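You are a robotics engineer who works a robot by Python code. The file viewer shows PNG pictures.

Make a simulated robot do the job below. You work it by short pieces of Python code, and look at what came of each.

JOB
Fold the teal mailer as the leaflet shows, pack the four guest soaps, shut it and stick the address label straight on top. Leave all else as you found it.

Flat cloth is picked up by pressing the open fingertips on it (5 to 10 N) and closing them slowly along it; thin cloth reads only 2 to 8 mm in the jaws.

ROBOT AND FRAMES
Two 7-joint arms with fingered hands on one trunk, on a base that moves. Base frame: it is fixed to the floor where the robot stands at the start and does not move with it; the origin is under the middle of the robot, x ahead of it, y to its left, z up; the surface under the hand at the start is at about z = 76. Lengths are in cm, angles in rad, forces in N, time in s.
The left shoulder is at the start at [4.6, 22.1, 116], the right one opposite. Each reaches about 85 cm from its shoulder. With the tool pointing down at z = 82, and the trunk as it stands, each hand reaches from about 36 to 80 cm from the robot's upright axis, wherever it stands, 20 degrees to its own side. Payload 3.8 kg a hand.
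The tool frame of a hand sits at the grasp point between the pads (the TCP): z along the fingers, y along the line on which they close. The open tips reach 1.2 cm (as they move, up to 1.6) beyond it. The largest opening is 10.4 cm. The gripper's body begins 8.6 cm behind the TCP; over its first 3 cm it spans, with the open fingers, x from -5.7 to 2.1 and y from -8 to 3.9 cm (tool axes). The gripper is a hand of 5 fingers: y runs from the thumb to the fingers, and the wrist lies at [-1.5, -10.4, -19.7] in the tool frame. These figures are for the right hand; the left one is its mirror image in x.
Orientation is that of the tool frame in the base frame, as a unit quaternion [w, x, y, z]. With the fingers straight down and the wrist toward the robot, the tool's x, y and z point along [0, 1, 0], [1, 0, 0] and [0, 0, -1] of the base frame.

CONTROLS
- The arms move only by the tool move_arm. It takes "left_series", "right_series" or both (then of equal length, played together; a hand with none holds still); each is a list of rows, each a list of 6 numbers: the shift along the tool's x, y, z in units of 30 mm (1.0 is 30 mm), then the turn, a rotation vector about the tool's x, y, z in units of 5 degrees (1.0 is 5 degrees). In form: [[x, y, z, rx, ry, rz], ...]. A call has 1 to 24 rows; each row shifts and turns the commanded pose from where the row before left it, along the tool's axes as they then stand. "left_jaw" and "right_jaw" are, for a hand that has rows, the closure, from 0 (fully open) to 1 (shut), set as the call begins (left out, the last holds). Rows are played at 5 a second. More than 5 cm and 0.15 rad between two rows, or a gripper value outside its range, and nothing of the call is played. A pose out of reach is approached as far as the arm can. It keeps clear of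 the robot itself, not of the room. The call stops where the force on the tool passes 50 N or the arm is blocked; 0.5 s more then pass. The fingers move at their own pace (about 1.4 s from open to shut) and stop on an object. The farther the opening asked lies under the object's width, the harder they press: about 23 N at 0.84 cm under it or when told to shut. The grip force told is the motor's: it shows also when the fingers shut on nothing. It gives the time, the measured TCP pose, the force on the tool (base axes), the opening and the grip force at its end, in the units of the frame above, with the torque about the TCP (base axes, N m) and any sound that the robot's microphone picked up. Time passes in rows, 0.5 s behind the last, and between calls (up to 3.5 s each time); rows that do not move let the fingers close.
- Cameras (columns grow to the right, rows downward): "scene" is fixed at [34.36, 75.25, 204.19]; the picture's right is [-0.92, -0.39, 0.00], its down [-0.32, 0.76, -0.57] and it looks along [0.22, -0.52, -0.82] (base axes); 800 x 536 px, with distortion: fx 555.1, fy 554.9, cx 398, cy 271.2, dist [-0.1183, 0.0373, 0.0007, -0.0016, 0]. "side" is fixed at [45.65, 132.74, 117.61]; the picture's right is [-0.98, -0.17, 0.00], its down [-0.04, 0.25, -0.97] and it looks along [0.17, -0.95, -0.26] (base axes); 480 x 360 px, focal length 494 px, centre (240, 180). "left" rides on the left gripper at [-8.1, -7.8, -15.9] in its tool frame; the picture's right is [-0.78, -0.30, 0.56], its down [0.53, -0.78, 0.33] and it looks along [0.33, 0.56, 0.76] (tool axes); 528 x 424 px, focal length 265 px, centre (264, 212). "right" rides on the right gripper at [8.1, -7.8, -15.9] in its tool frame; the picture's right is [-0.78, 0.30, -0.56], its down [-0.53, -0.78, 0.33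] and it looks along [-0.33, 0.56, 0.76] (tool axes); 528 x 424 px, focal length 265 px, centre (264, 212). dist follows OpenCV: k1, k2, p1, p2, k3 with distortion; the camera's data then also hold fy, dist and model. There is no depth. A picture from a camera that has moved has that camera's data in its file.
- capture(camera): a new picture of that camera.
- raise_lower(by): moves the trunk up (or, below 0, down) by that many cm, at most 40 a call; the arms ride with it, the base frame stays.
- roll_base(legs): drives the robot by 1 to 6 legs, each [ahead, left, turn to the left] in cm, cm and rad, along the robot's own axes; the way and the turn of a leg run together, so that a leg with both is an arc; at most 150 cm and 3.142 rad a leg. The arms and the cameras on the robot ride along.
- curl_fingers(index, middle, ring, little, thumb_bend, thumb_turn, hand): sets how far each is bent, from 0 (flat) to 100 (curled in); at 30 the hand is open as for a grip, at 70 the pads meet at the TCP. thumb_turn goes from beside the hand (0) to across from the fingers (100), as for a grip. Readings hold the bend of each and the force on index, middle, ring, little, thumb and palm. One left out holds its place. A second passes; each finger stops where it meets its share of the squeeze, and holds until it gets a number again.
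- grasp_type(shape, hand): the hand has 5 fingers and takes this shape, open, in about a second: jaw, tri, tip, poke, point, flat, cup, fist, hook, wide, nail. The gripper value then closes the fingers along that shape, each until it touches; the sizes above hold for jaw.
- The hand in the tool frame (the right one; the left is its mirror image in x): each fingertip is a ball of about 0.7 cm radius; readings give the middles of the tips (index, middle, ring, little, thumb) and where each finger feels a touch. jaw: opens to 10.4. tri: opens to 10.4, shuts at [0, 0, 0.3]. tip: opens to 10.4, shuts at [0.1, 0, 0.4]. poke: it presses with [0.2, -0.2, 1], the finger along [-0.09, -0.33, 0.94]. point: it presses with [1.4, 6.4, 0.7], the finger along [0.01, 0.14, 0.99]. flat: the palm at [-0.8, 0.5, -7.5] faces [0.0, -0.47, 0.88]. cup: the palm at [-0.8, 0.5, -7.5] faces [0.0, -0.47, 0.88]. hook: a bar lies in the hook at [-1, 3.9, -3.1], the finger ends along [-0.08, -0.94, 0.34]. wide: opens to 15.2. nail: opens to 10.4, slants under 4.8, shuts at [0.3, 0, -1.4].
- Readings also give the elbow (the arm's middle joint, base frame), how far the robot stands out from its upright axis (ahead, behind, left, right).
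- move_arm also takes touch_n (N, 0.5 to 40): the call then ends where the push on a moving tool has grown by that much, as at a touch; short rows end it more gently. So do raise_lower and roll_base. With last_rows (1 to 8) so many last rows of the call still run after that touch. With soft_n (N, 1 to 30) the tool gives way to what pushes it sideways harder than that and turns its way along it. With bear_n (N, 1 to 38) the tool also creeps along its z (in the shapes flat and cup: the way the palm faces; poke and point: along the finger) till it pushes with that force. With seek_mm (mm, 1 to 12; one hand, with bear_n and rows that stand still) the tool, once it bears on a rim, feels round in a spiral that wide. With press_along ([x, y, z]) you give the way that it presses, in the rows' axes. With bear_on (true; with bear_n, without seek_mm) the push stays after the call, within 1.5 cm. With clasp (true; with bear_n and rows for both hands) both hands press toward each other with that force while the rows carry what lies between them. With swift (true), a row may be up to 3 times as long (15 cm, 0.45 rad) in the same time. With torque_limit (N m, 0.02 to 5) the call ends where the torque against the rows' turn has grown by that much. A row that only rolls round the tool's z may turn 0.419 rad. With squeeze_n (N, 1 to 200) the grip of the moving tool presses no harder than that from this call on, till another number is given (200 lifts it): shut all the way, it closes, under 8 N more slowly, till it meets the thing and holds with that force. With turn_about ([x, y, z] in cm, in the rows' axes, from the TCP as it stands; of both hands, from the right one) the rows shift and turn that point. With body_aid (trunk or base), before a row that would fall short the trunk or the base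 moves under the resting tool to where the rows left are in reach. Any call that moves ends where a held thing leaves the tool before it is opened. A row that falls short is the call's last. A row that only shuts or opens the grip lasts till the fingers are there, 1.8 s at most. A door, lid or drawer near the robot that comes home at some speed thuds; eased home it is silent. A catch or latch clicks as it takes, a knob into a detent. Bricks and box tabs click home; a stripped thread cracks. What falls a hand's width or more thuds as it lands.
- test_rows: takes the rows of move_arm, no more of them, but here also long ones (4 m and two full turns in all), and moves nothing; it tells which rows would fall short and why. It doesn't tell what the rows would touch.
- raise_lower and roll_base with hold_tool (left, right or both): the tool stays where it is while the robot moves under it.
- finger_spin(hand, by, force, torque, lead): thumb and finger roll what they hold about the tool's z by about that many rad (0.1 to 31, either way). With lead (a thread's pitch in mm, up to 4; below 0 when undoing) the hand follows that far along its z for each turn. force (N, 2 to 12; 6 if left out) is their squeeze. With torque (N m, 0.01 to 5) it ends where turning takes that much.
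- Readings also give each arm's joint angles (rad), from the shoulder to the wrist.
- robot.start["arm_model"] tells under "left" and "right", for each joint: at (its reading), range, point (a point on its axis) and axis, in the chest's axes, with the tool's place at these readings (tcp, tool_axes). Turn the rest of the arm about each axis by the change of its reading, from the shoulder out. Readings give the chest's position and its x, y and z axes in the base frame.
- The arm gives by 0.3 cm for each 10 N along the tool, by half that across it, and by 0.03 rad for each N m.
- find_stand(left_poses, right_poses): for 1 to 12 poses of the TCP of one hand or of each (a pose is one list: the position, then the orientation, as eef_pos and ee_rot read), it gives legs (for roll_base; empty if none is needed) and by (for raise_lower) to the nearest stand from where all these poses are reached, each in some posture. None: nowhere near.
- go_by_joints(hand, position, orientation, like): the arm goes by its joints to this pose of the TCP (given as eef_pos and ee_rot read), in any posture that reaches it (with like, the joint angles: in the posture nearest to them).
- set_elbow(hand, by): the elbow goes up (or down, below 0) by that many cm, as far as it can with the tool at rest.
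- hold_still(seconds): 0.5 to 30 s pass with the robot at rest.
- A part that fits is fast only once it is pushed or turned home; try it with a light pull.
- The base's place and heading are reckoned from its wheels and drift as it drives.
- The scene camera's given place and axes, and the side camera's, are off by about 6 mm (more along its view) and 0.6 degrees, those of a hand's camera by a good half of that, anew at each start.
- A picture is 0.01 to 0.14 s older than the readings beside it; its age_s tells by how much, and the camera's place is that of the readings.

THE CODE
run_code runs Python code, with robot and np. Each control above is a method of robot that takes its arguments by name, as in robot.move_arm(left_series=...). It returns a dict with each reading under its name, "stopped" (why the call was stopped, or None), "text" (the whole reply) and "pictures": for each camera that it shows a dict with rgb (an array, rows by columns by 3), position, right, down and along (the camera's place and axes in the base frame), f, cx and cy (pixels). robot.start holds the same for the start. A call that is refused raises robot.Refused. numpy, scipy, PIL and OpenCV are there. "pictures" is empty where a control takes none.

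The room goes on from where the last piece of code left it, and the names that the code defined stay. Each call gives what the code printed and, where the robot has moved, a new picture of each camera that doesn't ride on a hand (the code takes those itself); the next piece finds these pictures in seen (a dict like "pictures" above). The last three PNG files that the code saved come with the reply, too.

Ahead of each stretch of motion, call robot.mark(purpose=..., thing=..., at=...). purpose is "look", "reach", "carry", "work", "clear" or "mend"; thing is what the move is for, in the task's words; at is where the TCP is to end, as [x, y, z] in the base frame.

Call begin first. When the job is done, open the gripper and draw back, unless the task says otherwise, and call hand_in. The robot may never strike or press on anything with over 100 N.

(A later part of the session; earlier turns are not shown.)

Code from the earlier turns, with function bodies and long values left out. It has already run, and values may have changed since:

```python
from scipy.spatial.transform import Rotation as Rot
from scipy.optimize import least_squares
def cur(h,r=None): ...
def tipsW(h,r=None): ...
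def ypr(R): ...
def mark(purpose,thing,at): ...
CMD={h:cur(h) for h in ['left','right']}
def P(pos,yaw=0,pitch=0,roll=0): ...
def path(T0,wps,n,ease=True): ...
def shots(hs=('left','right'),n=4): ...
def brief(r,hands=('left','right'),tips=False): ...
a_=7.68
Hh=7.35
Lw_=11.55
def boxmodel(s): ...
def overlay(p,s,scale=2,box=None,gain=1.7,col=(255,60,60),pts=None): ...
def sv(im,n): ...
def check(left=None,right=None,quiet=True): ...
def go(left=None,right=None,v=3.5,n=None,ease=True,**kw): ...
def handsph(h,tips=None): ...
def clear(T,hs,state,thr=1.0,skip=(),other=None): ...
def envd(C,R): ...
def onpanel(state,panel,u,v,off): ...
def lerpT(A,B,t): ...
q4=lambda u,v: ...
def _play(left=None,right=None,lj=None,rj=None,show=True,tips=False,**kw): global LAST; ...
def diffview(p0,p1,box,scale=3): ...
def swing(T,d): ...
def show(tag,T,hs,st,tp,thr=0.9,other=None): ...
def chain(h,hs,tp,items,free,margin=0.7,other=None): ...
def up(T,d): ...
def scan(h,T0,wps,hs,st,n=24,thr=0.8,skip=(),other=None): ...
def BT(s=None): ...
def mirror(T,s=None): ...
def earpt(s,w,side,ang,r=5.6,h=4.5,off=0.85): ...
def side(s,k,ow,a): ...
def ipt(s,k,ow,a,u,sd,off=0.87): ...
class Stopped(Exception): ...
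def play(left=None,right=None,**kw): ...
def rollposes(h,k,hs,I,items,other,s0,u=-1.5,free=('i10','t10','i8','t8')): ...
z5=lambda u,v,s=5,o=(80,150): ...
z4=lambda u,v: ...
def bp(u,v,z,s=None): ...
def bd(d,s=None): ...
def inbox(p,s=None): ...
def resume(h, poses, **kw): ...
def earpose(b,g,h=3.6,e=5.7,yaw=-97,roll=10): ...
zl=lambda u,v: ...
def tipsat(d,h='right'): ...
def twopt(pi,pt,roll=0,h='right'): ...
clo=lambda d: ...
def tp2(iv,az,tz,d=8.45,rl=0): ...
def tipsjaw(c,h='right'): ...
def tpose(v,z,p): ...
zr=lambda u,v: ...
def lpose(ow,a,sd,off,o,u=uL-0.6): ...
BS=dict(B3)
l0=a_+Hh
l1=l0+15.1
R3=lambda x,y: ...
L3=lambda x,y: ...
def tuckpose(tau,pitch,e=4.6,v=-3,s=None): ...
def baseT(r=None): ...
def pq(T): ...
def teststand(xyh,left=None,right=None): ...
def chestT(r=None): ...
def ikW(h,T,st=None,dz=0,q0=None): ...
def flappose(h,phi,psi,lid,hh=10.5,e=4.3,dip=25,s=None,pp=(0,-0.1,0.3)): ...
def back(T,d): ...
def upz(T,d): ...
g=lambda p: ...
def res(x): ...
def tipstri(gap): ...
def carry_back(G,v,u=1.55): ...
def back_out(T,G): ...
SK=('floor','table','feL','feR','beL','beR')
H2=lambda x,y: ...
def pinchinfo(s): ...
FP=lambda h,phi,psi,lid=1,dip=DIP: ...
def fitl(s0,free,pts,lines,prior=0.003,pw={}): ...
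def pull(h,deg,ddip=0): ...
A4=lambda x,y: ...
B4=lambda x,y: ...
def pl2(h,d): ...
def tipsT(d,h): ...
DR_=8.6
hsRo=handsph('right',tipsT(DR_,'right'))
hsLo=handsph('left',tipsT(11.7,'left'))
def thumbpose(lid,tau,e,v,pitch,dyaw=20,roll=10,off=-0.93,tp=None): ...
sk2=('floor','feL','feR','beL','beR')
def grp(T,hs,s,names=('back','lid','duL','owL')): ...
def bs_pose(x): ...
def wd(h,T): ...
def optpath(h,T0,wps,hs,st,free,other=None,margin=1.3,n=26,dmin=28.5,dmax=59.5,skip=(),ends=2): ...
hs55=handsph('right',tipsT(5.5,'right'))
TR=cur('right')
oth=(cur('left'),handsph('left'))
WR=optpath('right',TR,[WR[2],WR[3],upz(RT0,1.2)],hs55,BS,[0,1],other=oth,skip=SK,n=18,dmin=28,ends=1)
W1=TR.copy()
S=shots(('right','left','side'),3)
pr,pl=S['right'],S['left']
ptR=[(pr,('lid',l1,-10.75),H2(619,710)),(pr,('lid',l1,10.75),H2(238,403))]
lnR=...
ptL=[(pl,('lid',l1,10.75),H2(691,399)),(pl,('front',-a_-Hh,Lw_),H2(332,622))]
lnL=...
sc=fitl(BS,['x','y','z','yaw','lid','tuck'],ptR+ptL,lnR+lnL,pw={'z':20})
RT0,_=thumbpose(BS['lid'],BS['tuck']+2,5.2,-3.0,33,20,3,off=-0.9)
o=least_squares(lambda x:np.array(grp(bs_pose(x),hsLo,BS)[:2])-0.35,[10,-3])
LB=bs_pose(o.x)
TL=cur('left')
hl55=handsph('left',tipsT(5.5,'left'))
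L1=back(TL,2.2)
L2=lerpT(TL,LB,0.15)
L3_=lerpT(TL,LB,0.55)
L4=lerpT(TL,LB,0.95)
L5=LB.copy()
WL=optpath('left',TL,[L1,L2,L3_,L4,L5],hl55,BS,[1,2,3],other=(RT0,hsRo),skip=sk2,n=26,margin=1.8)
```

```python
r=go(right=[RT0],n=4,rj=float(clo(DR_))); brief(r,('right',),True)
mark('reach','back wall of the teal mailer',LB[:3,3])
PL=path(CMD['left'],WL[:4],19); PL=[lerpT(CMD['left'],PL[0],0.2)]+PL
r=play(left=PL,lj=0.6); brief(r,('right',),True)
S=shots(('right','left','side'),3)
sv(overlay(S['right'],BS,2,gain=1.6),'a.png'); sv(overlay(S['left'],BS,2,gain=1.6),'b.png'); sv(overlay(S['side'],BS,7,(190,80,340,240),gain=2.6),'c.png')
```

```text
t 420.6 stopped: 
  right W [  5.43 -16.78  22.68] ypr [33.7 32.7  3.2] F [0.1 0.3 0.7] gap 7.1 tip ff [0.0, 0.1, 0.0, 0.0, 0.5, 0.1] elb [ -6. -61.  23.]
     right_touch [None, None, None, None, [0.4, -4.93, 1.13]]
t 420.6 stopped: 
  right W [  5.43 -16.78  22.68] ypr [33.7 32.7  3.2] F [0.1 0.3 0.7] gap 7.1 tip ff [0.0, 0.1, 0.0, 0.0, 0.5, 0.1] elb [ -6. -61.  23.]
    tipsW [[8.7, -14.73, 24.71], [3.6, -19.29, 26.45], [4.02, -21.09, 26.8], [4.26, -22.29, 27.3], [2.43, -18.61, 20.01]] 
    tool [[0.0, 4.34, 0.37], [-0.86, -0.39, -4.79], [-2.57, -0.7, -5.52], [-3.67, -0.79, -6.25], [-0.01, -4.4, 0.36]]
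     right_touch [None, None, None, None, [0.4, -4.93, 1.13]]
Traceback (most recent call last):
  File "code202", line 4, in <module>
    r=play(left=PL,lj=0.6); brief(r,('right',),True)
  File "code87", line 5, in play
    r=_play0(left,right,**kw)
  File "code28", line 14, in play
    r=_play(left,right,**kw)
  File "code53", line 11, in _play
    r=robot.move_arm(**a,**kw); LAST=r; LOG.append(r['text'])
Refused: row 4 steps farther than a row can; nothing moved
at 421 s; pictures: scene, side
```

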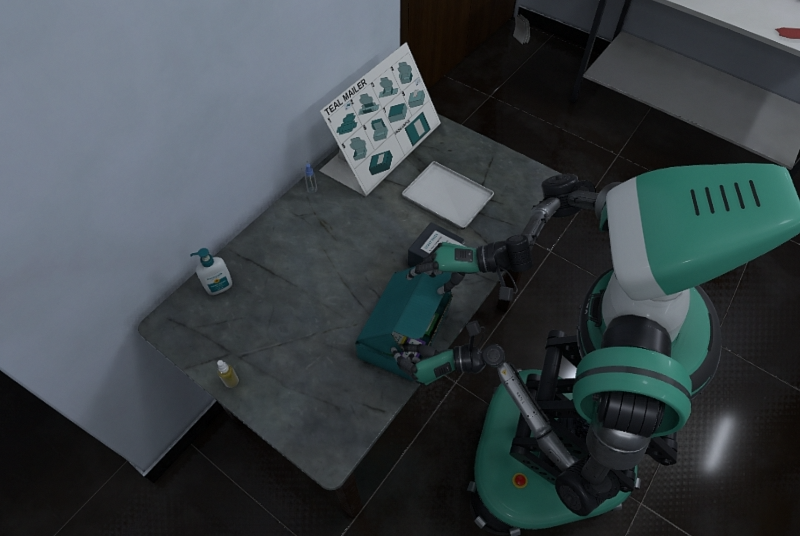

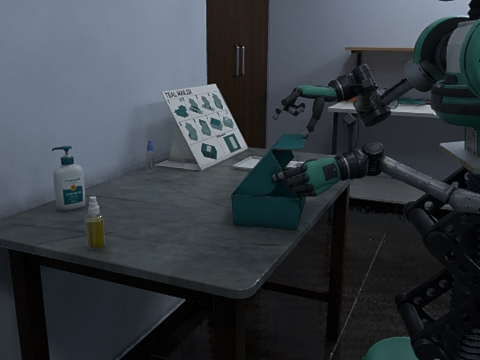

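```python
def maxstep(T0,Ts):
    A=[T0]+list(Ts); return max(np.degrees(Rot.from_matrix(a[:3,:3].T@b[:3,:3]).magnitude()) for a,b in zip(A,A[1:])),max(np.linalg.norm(a[:3,3]-b[:3,3]) for a,b in zip(A,A[1:]))
PL=path(CMD['left'],WL[:4],23); PL=[lerpT(CMD['left'],PL[0],0.2)]+PL; print(maxstep(CMD['left'],PL))
r=play(left=PL,lj=0.6); brief(r,('right',),True)
S=shots(('right','left','side'),3)
sv(overlay(S['right'],BS,2,gain=1.6),'a.png'); sv(overlay(S['left'],BS,2,gain=1.6),'b.png'); sv(overlay(S['side'],BS,7,(190,80,340,240),gain=2.6),'c.png')
```

```text
(np.float64(7.269098514041116), np.float64(2.2136334278480785))
t 425.9 stopped: 
  left W [17.06 -2.59  8.08] ypr [-61.8  19.2  12.1] F [ 0.   0.  -0.4] gap 4.15 tip ff [0.1, 0.0, 0.1, 0.0, 0.1, 0.0] elb [-25.   8.  24.]
t 425.9 stopped: 
  right W [  5.47 -16.77  22.68] ypr [33.7 32.7  3.2] F [ 0.1 -0.8  1.5] gap 7.25 tip ff [0.1, 0.1, 0.0, 0.1, 0.8, 0.1] elb [ -6. -60.  23.]
    tipsW [[8.73, -14.72, 24.71], [3.64, -19.28, 26.45], [4.06, -21.08, 26.8], [4.29, -22.28, 27.3], [2.23, -18.5, 20.01]] 
    tool [[0.0, 4.34, 0.37], [-0.86, -0.39, -4.79], [-2.57, -0.7, -5.52], [-3.67, -0.79, -6.25], [0.21, -4.52, 0.29]]
     right_touch [None, None, None, None, [-0.03, -4.87, 1.08]]
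at 426 s; pictures: scene, side, a.png, b.png, c.png
```

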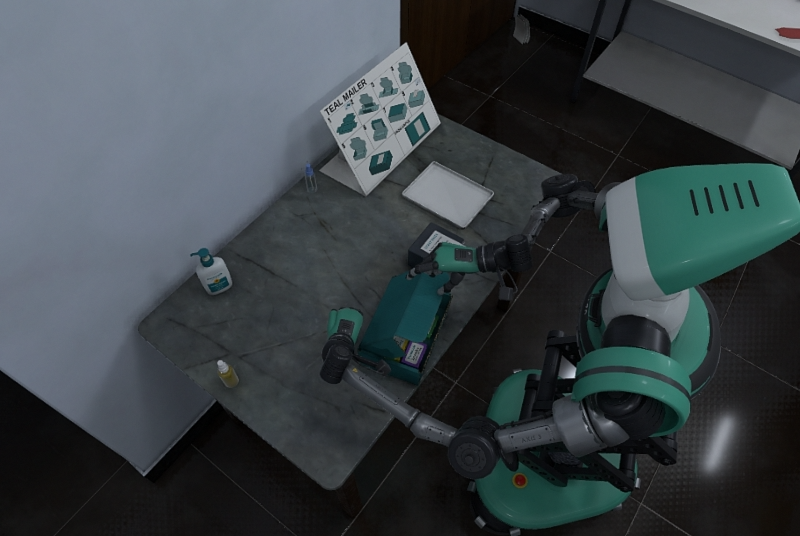

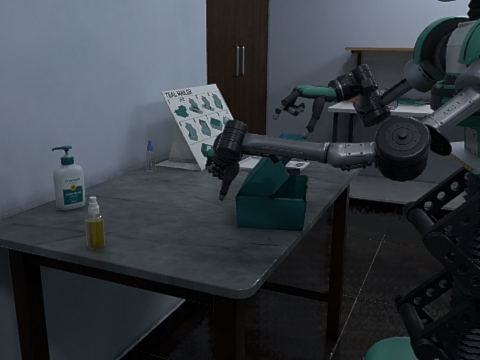

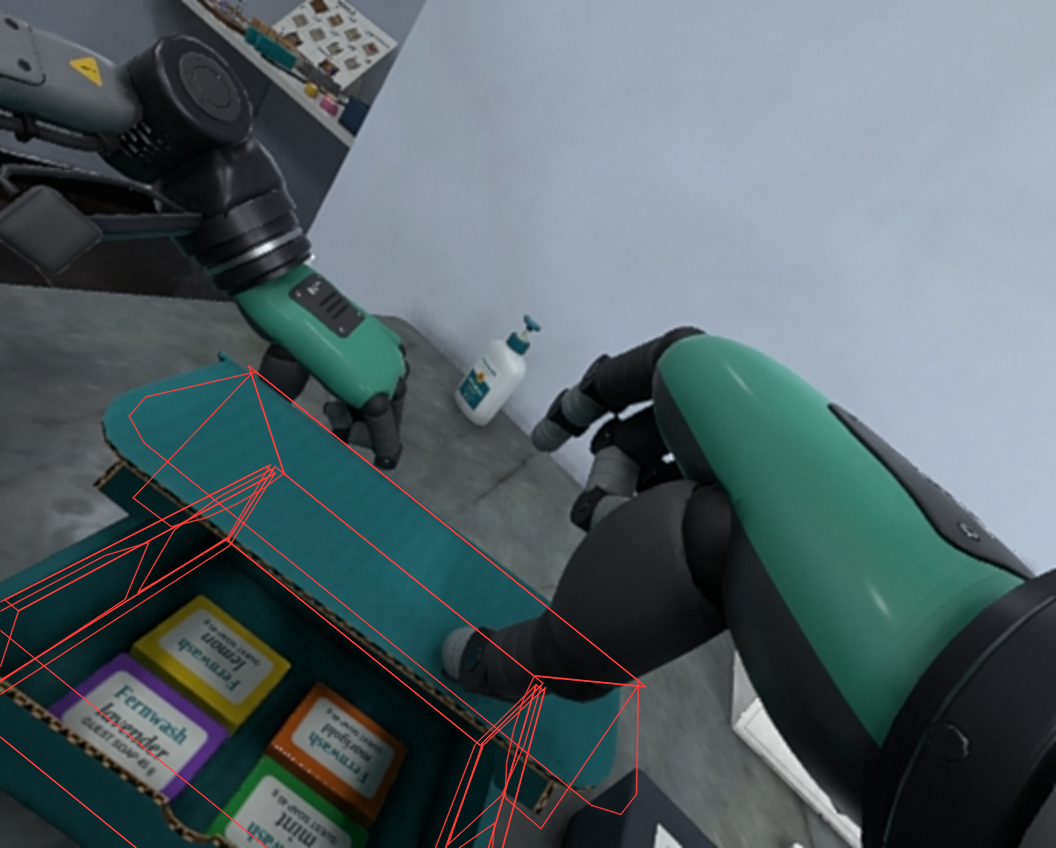

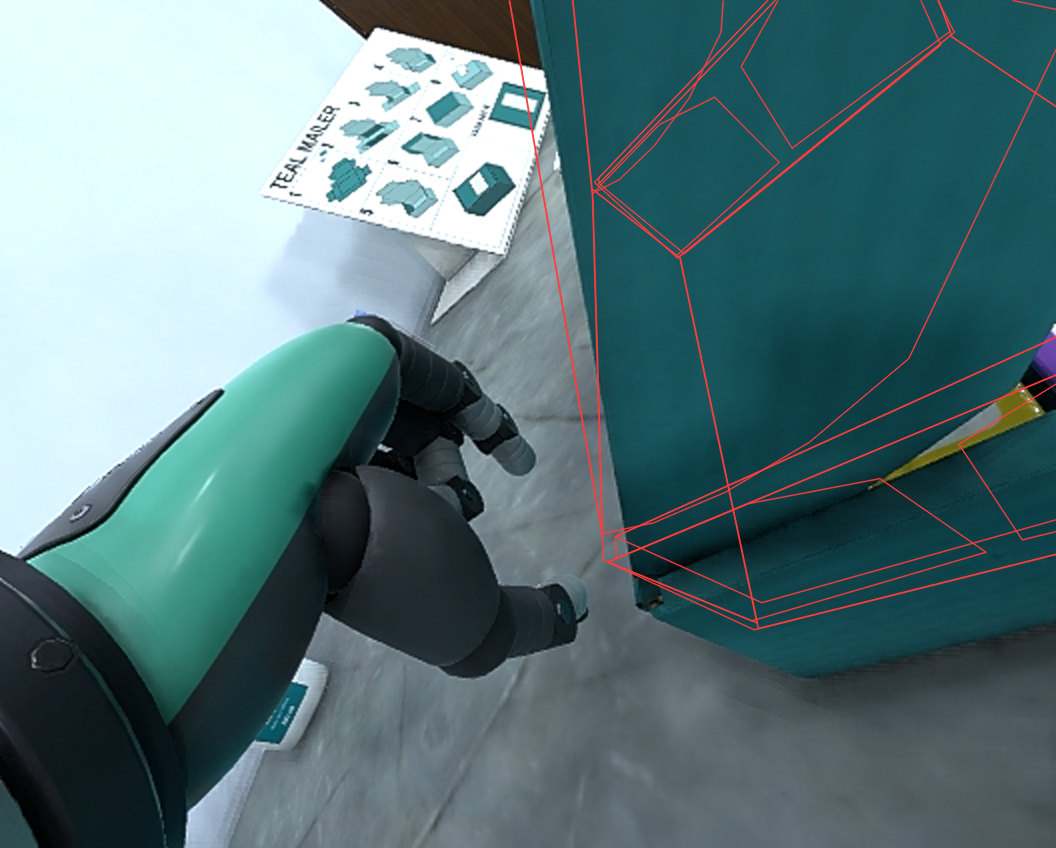

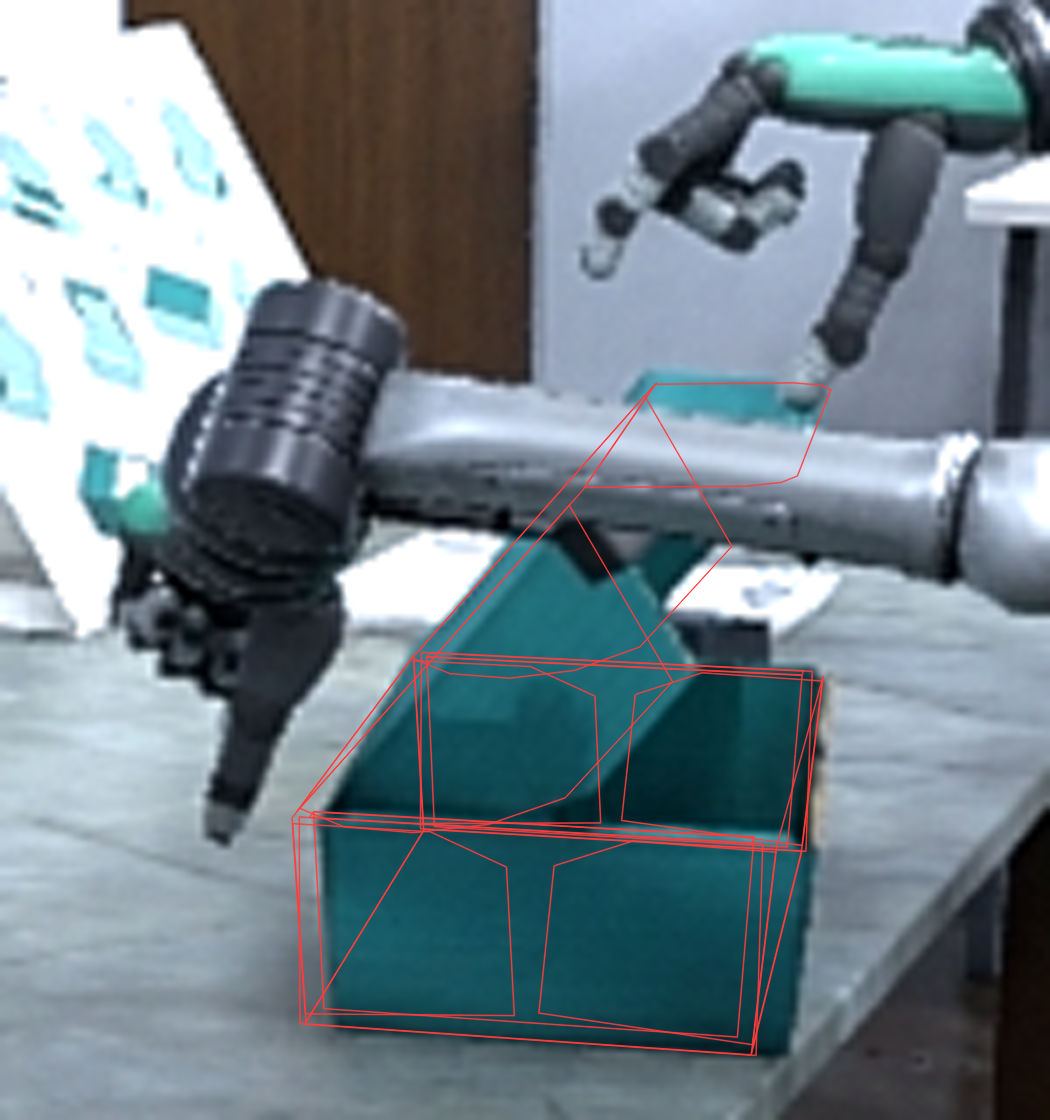

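```python
pr,pl=S['right'],S['left']
ptR=[(pr,('lid',l1,10.75),H2(222,356)),(pr,('duR',l0+12.2,-17.2),H2(537,810)),(pr,('duL',l0+12.2,17.2),H2(97,484))]
lnR=[(pr,'tuck',(l1+6.85,-8),(l1+6.85,8),[H2(150,482),H2(420,682),H2(530,765)]),(pr,'lid',(l1,-10),(l1,10),[H2(400,488),H2(545,605)]),(pr,'front',(-a_-Hh,-10),(-a_-Hh,10),[H2(15,692),H2(150,798)])]
ptL=[(pl,('owL',7.85,19.2),H2(652,614)),(pl,('owL',7.85,11.75),H2(800,678))]
lnL=[(pl,'lid',(l0,10.75),(l0+9,10.75),[H2(628,560),H2(533,2)]),(pl,'owL',(7,11.83),(0,11.83),[H2(1050,616)])]
sc=fitl(BS,['x','y','z','yaw','lid','tuck','duL','duR'],ptR+ptL,lnR+lnL,pw={'z':20,'duL':0.3,'duR':0.3})
sv(overlay(pr,sc,2,gain=1.9),'a.png'); sv(overlay(pl,sc,2,gain=1.9),'b.png')
q=np.linalg.inv(boxmodel(sc)[1]['tuck'])@np.r_[tipsW('right')[4],1]; print('thumb e,v,off',(q[:3]-[l1,0,0]).round(2))
```

```text
{'x': 7.52, 'y': -12.99, 'z': -0.16, 'yaw': 16.3, 'lid': 40.68, 'tuck': 57.25, 'duL': 91.02, 'duR': 85.2} res [-2.6 -5.3 -0.6  0.5 -0.4  0.4 -1.4 -1.4  0.9 -1.  -0.4  0.4  0.1 -1.
 -3.5 -1.  -4.5 -3.9 -0.2 -0.3]
thumb e,v,off [ 5.59 -3.8  -1.07]
at 426 s; pictures: a.png, b.png
```

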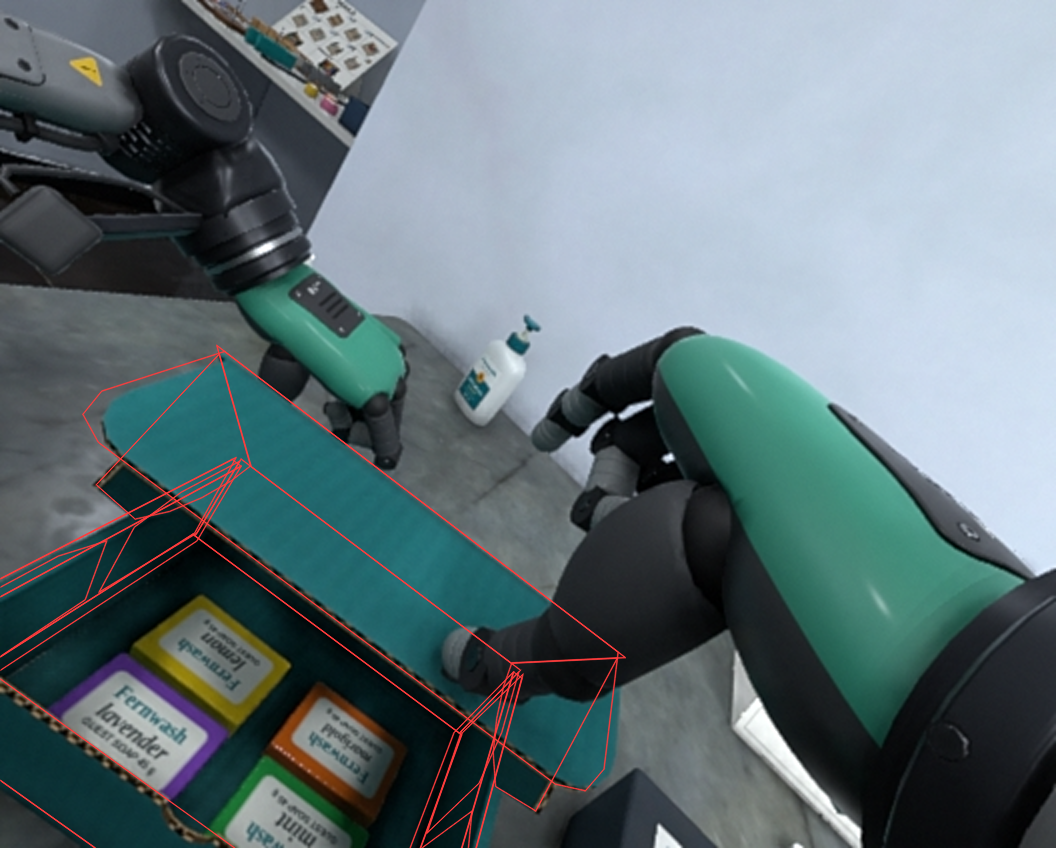

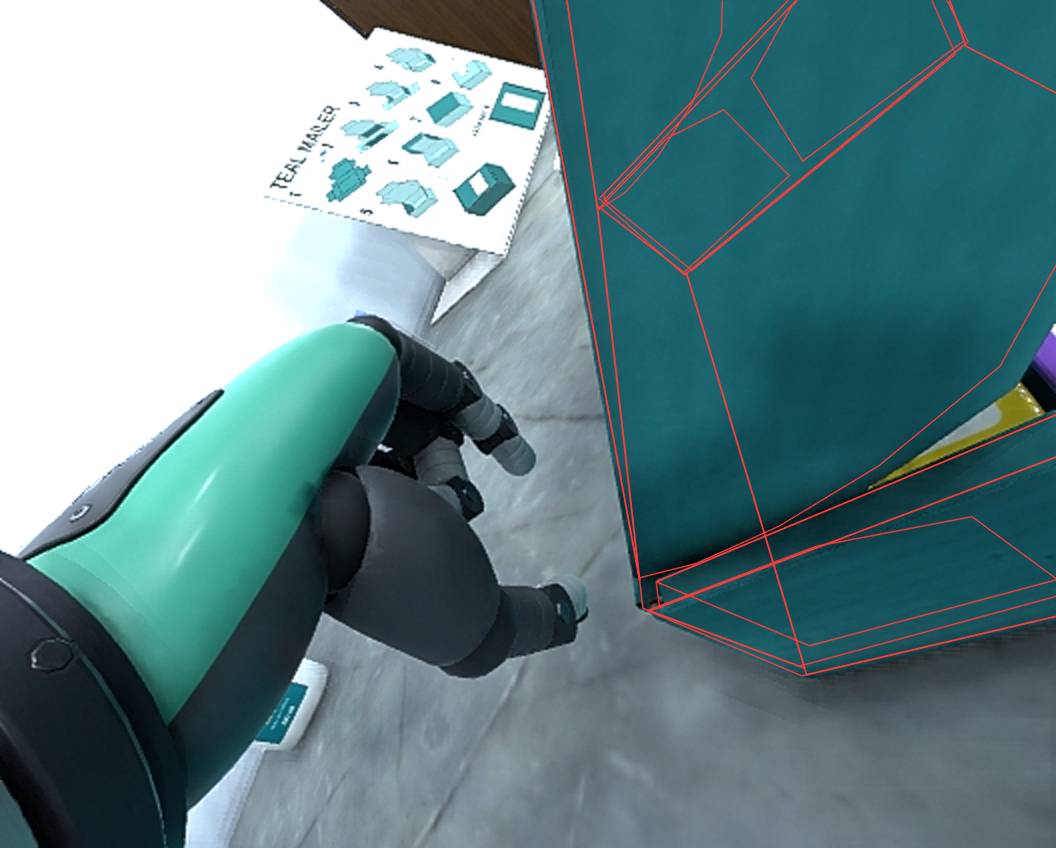

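```python
BS.update({k:sc[k] for k in ('x','y','yaw','lid','tuck')}); BS['z']=0.0; BY=BS['yaw']; VAX=bd([0,1,0],BS)
def bs_pose(x): return P(bp(x[0],2.3,4.4,BS),BY-90+x[1],12,9)
o=least_squares(lambda x:np.array(grp(bs_pose(x),hsLo,BS)[:2])-0.15,[10,-3]); LB=bs_pose(o.x); print(o.x,wd('left',LB))
L5=LB.copy(); L5[:3,3]+=bd([0.9,2.0,0.9],BS)
scan('left',cur('left'),[L5,LB],hsLo,BS,12,0.6,skip=sk2,other=(cur('right'),handsph('right')))
r=go(left=[L5,LB],n=6,lj=0.0); brief(r,('left',),True)
S=shots(('right','left'),3)
sv(overlay(S['right'],BS,2,gain=1.6),'a.png'); sv(overlay(S['left'],BS,2,gain=1.6),'b.png')
print([inbox(p,BS).round(2) for p in tipsW('left')[[0,4]]])
```

```text
[ 9.91362001 -0.87284802] 58.89543818181072
10 [16.5 -7.3  4.8] {'back': 't5 0.5', 'lid': 't5 0.5'}
11 [16.4 -8.   4.6] {'back': 't5 0.1', 'lid': 't5 0.1'}
t 427.5 stopped: 
  left W [16.49 -7.91  4.54] ypr [-74.4  12.1   9.1] F [0.6 0.6 1.2] gap 9.6 tip ff [0.4, 0.0, 0.0, 0.0, 0.0, 0.1] elb [-21.   4.  25.]
     left_touch [[-1.02, 4.93, -1.95], None, None, None, None]
t 427.5 stopped: 
  left W [16.49 -7.91  4.54] ypr [-74.4  12.1   9.1] F [0.6 0.6 1.2] gap 9.6 tip ff [0.4, 0.0, 0.0, 0.0, 0.0, 0.1] elb [-21.   4.  25.]
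    tipsW [[17.86, -13.5, 5.61], [16.27, -6.63, 9.32], [17.54, -5.73, 10.17], [18.58, -5.22, 11.02], [15.17, -2.39, 3.21]] 
    tool [[-0.02, 5.85, 0.15], [0.88, -0.28, -4.87], [2.46, -0.67, -5.57], [3.72, -0.73, -6.26], [0.0, -5.83, 0.12]]
     left_touch [[-1.02, 4.93, -1.95], None, None, None, None]
[array([ 9.78, -3.39,  5.46]), array([10.31,  8.03,  3.06])]
at 428 s; pictures: scene, side, a.png, b.png
```

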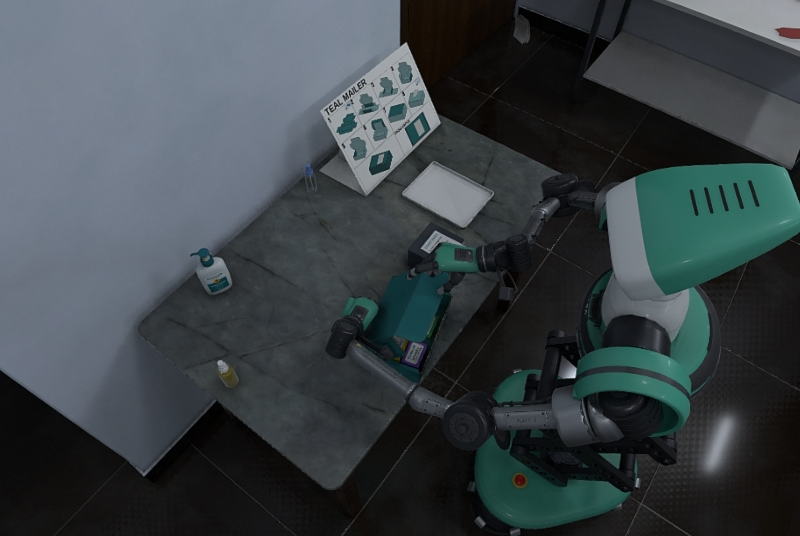

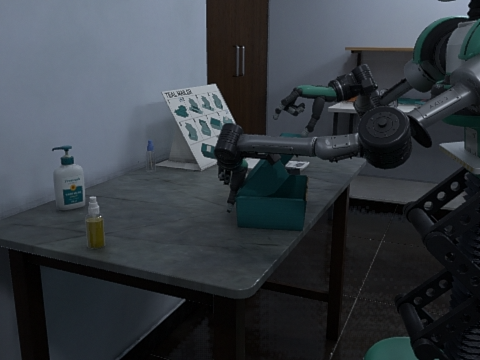

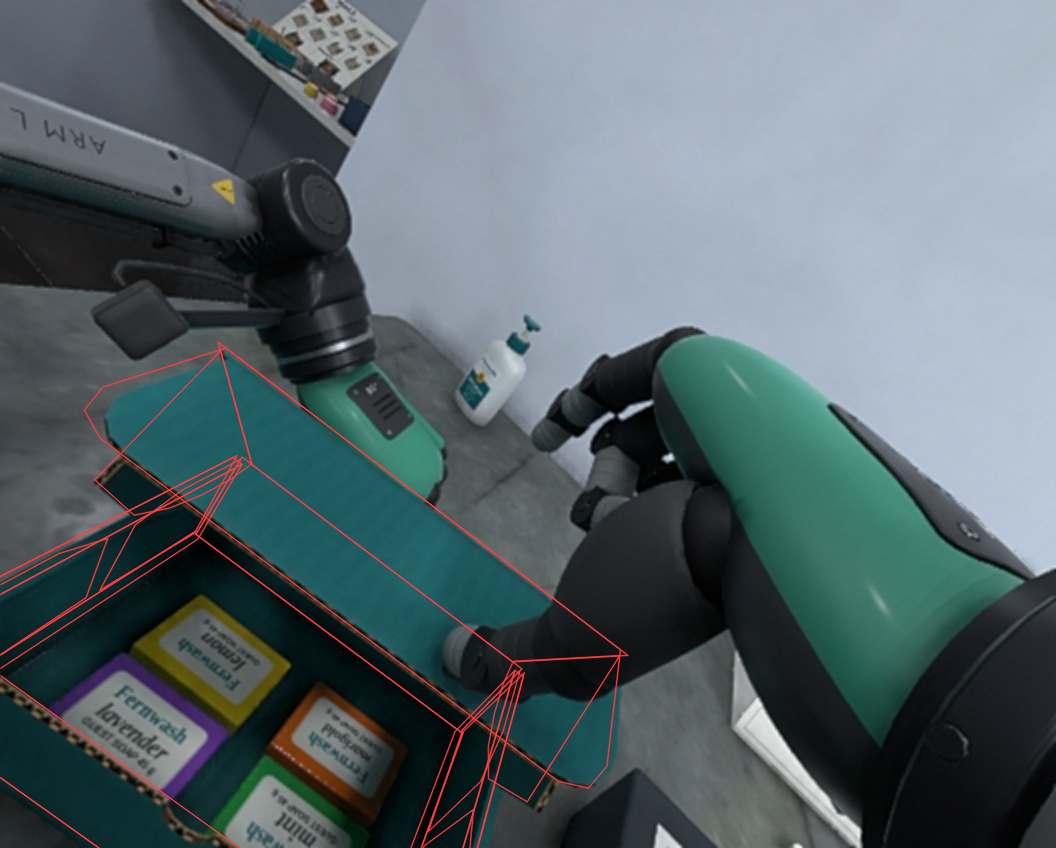

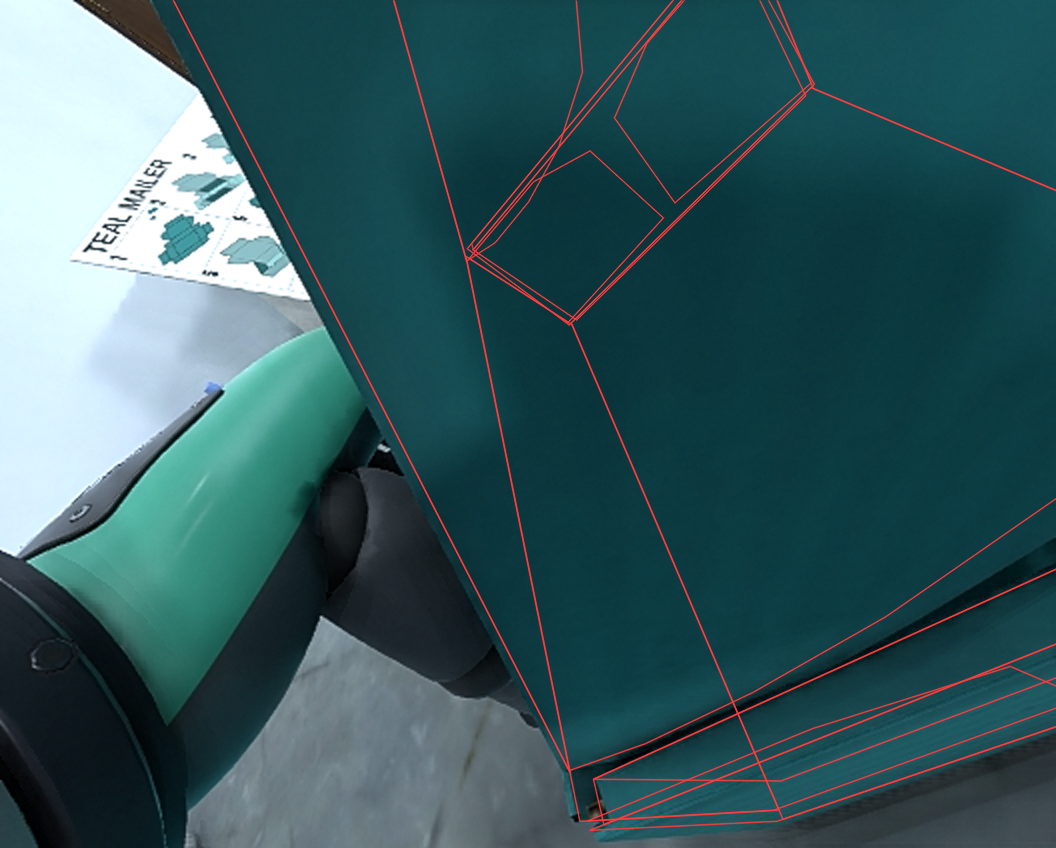

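```python
CMD['right']=cur('right'); THn=np.array([0.1,-4.5,0.3]); VT=-3.7
A=[(45,70,5.4,35,-0.95),(51,84,5.15,38,-0.85),(57,94,4.9,40,-0.75),(62,99,4.8,41,-0.7)]
WR=[thumbpose(l,t,e,VT,p,17,2,off,THn)[0] for l,t,e,p,off in A]
for T,a in zip(WR,A): print(clear(T,handsph('right'),dict(BS,lid=a[0],tuck=a[1]),1.2,skip=SK,other=(cur('left'),handsph('left'))),round(wd('right',T),1))
mark('work','tuck flap of the teal mailer',WR[-1][:3,3])
r=go(right=WR,n=10); brief(r,tips=True)
S=shots(('right','left','side'),4); s=dict(BS,lid=62,tuck=98)
sv(overlay(S['right'],s,2,gain=1.6),'a.png'); sv(overlay(S['left'],s,2,gain=1.6),'b.png'); sv(overlay(S['side'],None,8,(210,100,340,240),gain=2.6),'c.png')
```

```text
{'tuck': 't10 0.1'} 28.9
{'tuck': 't10 0.0'} 29.6
{'tuck': 't10 -0.1'} 30.7
{'tuck': 't10 -0.2'} 31.6
t 431.1 stopped: 
  right W [  4.39 -17.13  14.42] ypr [33.6 40.8  2.1] F [-1.4 -0.9  1.7] gap 7.02 tip ff [0.0, 0.0, 0.1, 0.0, 3.0, 0.0] elb [-10. -63.  20.]
     right_touch [None, None, None, None, [0.03, -4.33, 0.9]]
t 431.1 stopped: 
  left W [16.47 -7.89  4.54] ypr [-74.4  12.1   9.1] F [ 1.   0.5 -0.6] gap 9.03 tip ff [0.6, 0.0, 0.0, 0.0, 0.0, 0.0] elb [-21.   4.  25.]
    tipsW [[17.84, -13.48, 5.61], [16.25, -6.6, 9.32], [17.52, -5.7, 10.17], [18.56, -5.2, 11.02], [15.15, -2.37, 3.21]] 
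    tool [[-0.02, 5.85, 0.15], [0.88, -0.28, -4.87], [2.46, -0.67, -5.57], [3.72, -0.73, -6.26], [0.0, -5.83, 0.12]]
     left_touch [[-1.05, 5.21, -1.85], None, None, None, None]
  right W [  4.39 -17.13  14.42] ypr [33.6 40.8  2.1] F [-1.4 -0.9  1.7] gap 7.02 tip ff [0.0, 0.0, 0.1, 0.0, 3.0, 0.0] elb [-10. -63.  20.]
    tipsW [[7.38, -15.26, 16.98], [2.08, -19.84, 17.76], [2.44, -21.67, 18.04], [2.6, -22.9, 18.5], [1.41, -18.63, 11.26]] 
    tool [[0.0, 4.34, 0.37], [-0.86, -0.39, -4.79], [-2.57, -0.7, -5.52], [-3.67, -0.79, -6.25], [0.29, -4.58, 0.23]]
     right_touch [None, None, None, None, [0.03, -4.33, 0.9]]
at 433 s; pictures: scene, side, a.png, b.png, c.png
```

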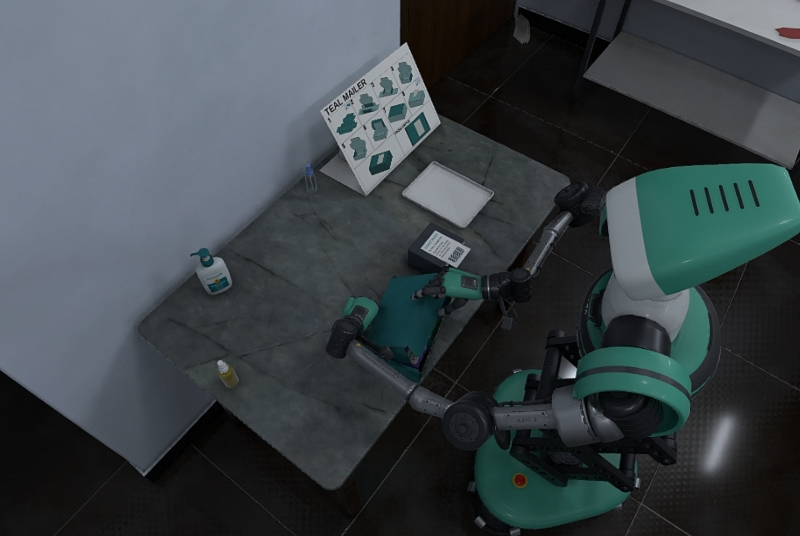

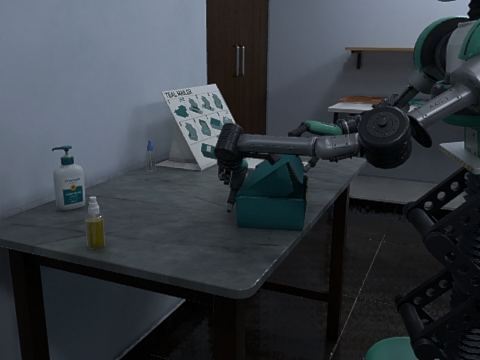

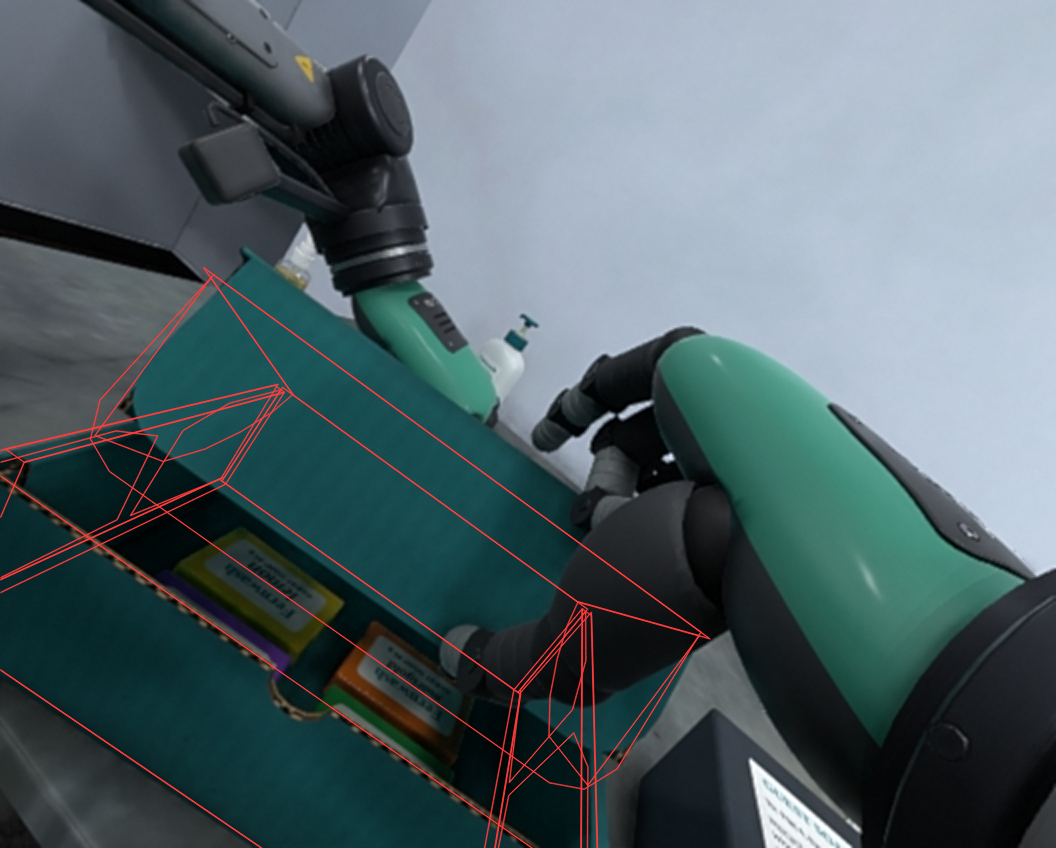

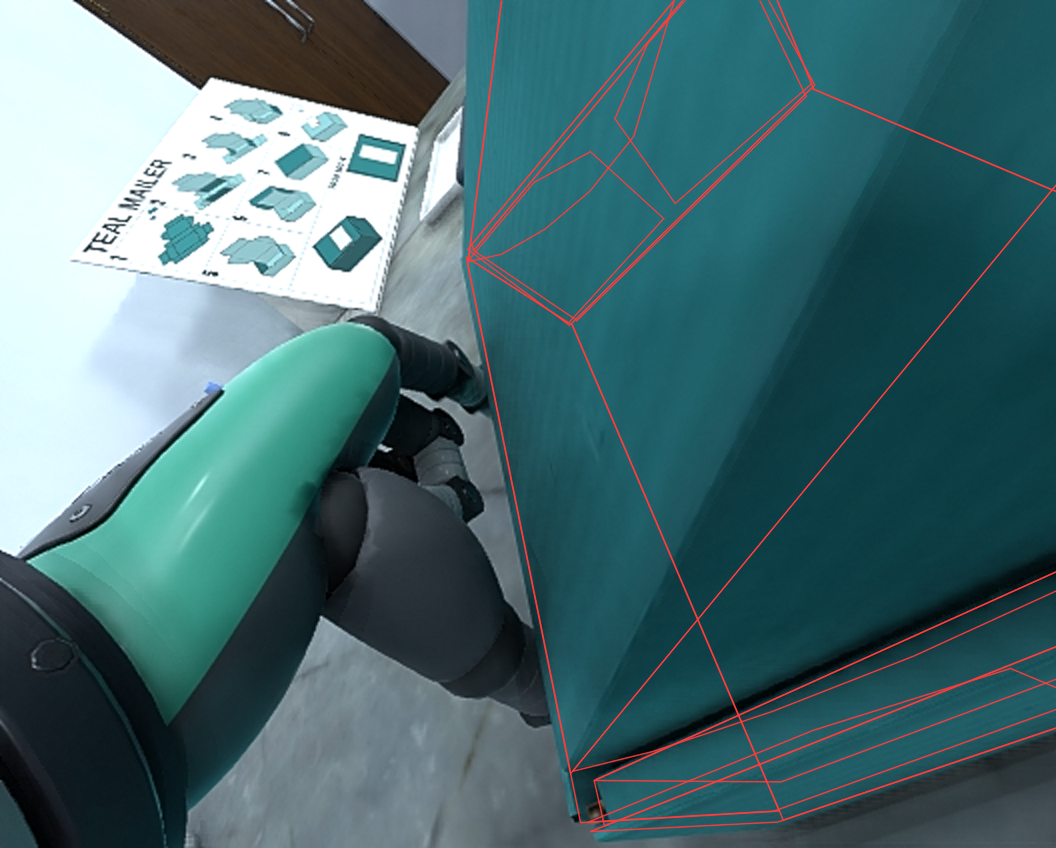

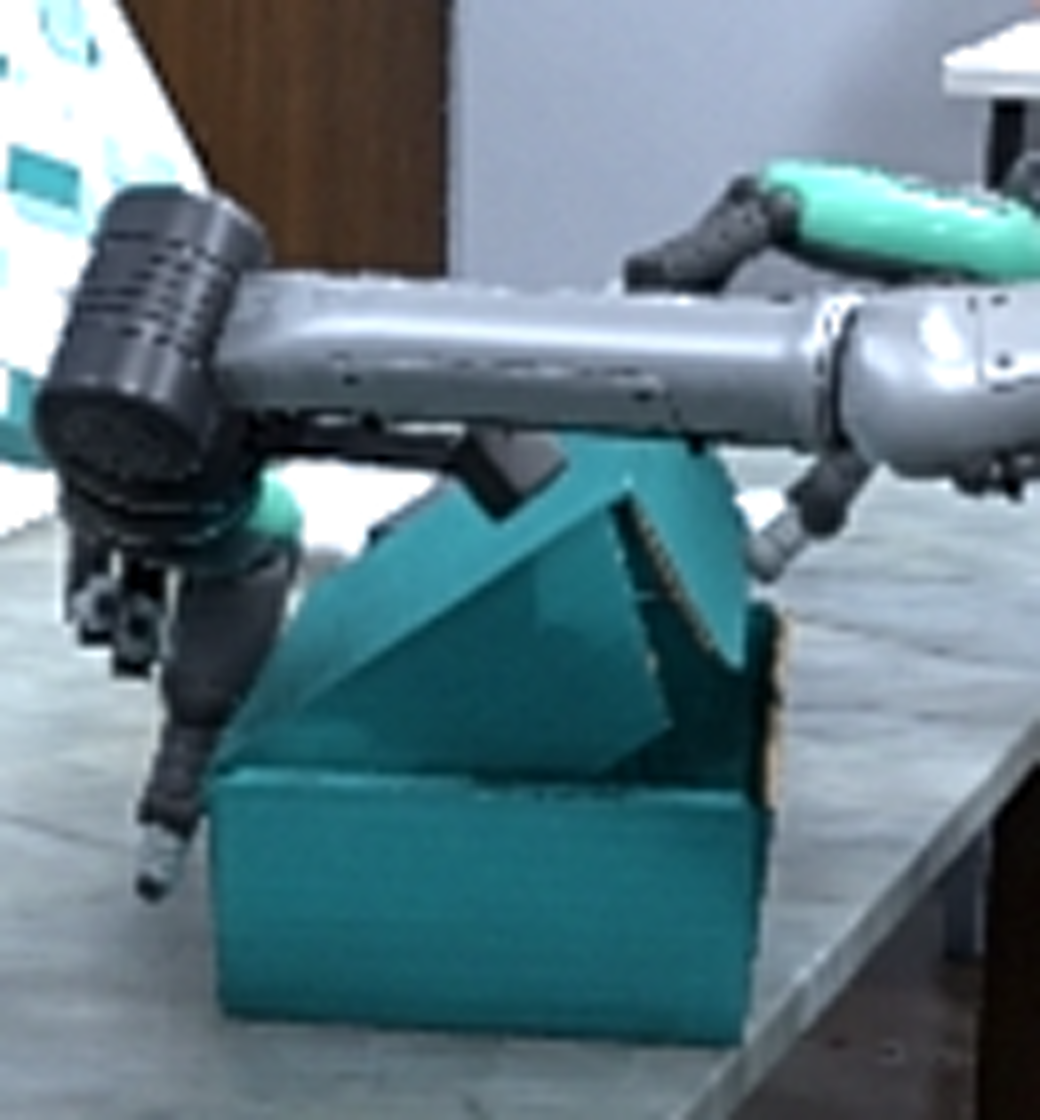

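```python
pr,pl=S['right'],S['left']
sv(overlay(pr,None,3,(0,110,360,424),gain=2.6),'a.png')
ptR=[(pr,('lid',l1,10.75),H2(244,251))]
lnR=[(pr,'tuck',(l1+6.85,-8),(l1+6.85,8),[H2(200,480),H2(430,645),H2(540,722)]),(pr,'lid',(l1,-10),(l1,10),[H2(350,328),H2(570,487)]),(pr,'front',(-a_-Hh,-10),(-a_-Hh,10),[H2(50,512),H2(250,652),H2(480,808)])]
ptL=[(pl,('owL',7.85,19.2),H2(598,835))]
lnL=[(pl,'lid',(l0,10.75),(l0+9,10.75),[H2(700,548),H2(975,2)]),(pl,'lid',(l0,10),(l0,-10),[H2(556,720),H2(467,258)])]
s=dict(BS,lid=57,tuck=98)
sc=fitl(s,['x','y','z','yaw','lid','tuck','front'],ptR+ptL,lnR+lnL,pw={'z':20,'x':3,'y':3,'yaw':1,'front':0.5})
sv(overlay(pr,sc,3,(0,110,360,424),gain=2.6),'b.png')
Tm=boxmodel(sc)[1]
q=np.linalg.inv(Tm['tuck'])@np.r_[tipsW('right')[4],1]; print('thumb e,v,off',(q[:3]-[l1,0,0]).round(2))
q=np.linalg.inv(Tm['lid'])@np.r_[tipsW('right')[0],1]; print('index h,v,off',(q[:3]-[l0,0,0]).round(2))
print('tip',inbox(onpanel(sc,'tuck',l1+6.85,0,0),sc).round(2),'front',inbox(onpanel(sc,'front',-a_-Hh,0,0),sc).round(2),'thumb',inbox(tipsW('right')[4],sc).round(2))
```

```text
{'x': 7.76, 'y': -13.02, 'z': -0.18, 'yaw': 17.04, 'lid': 56.22, 'tuck': 90.32, 'front': 85.02} res [-2.  -2.4 -1.9 -0.9  0.5 -1.1 -1.1 -0.5  0.4  0.7 -0.6 -0.1  3.2 -0.9
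 -2.9  1.9]
thumb e,v,off [ 6.48 -3.5   0.06]
index h,v,off [13.15 -2.03 -2.13]
tip [-7.99 -0.   11.03] front [-8.32  0.    7.32] thumb [-7.72 -3.5  11.29]
at 433 s; pictures: a.png, b.png
```

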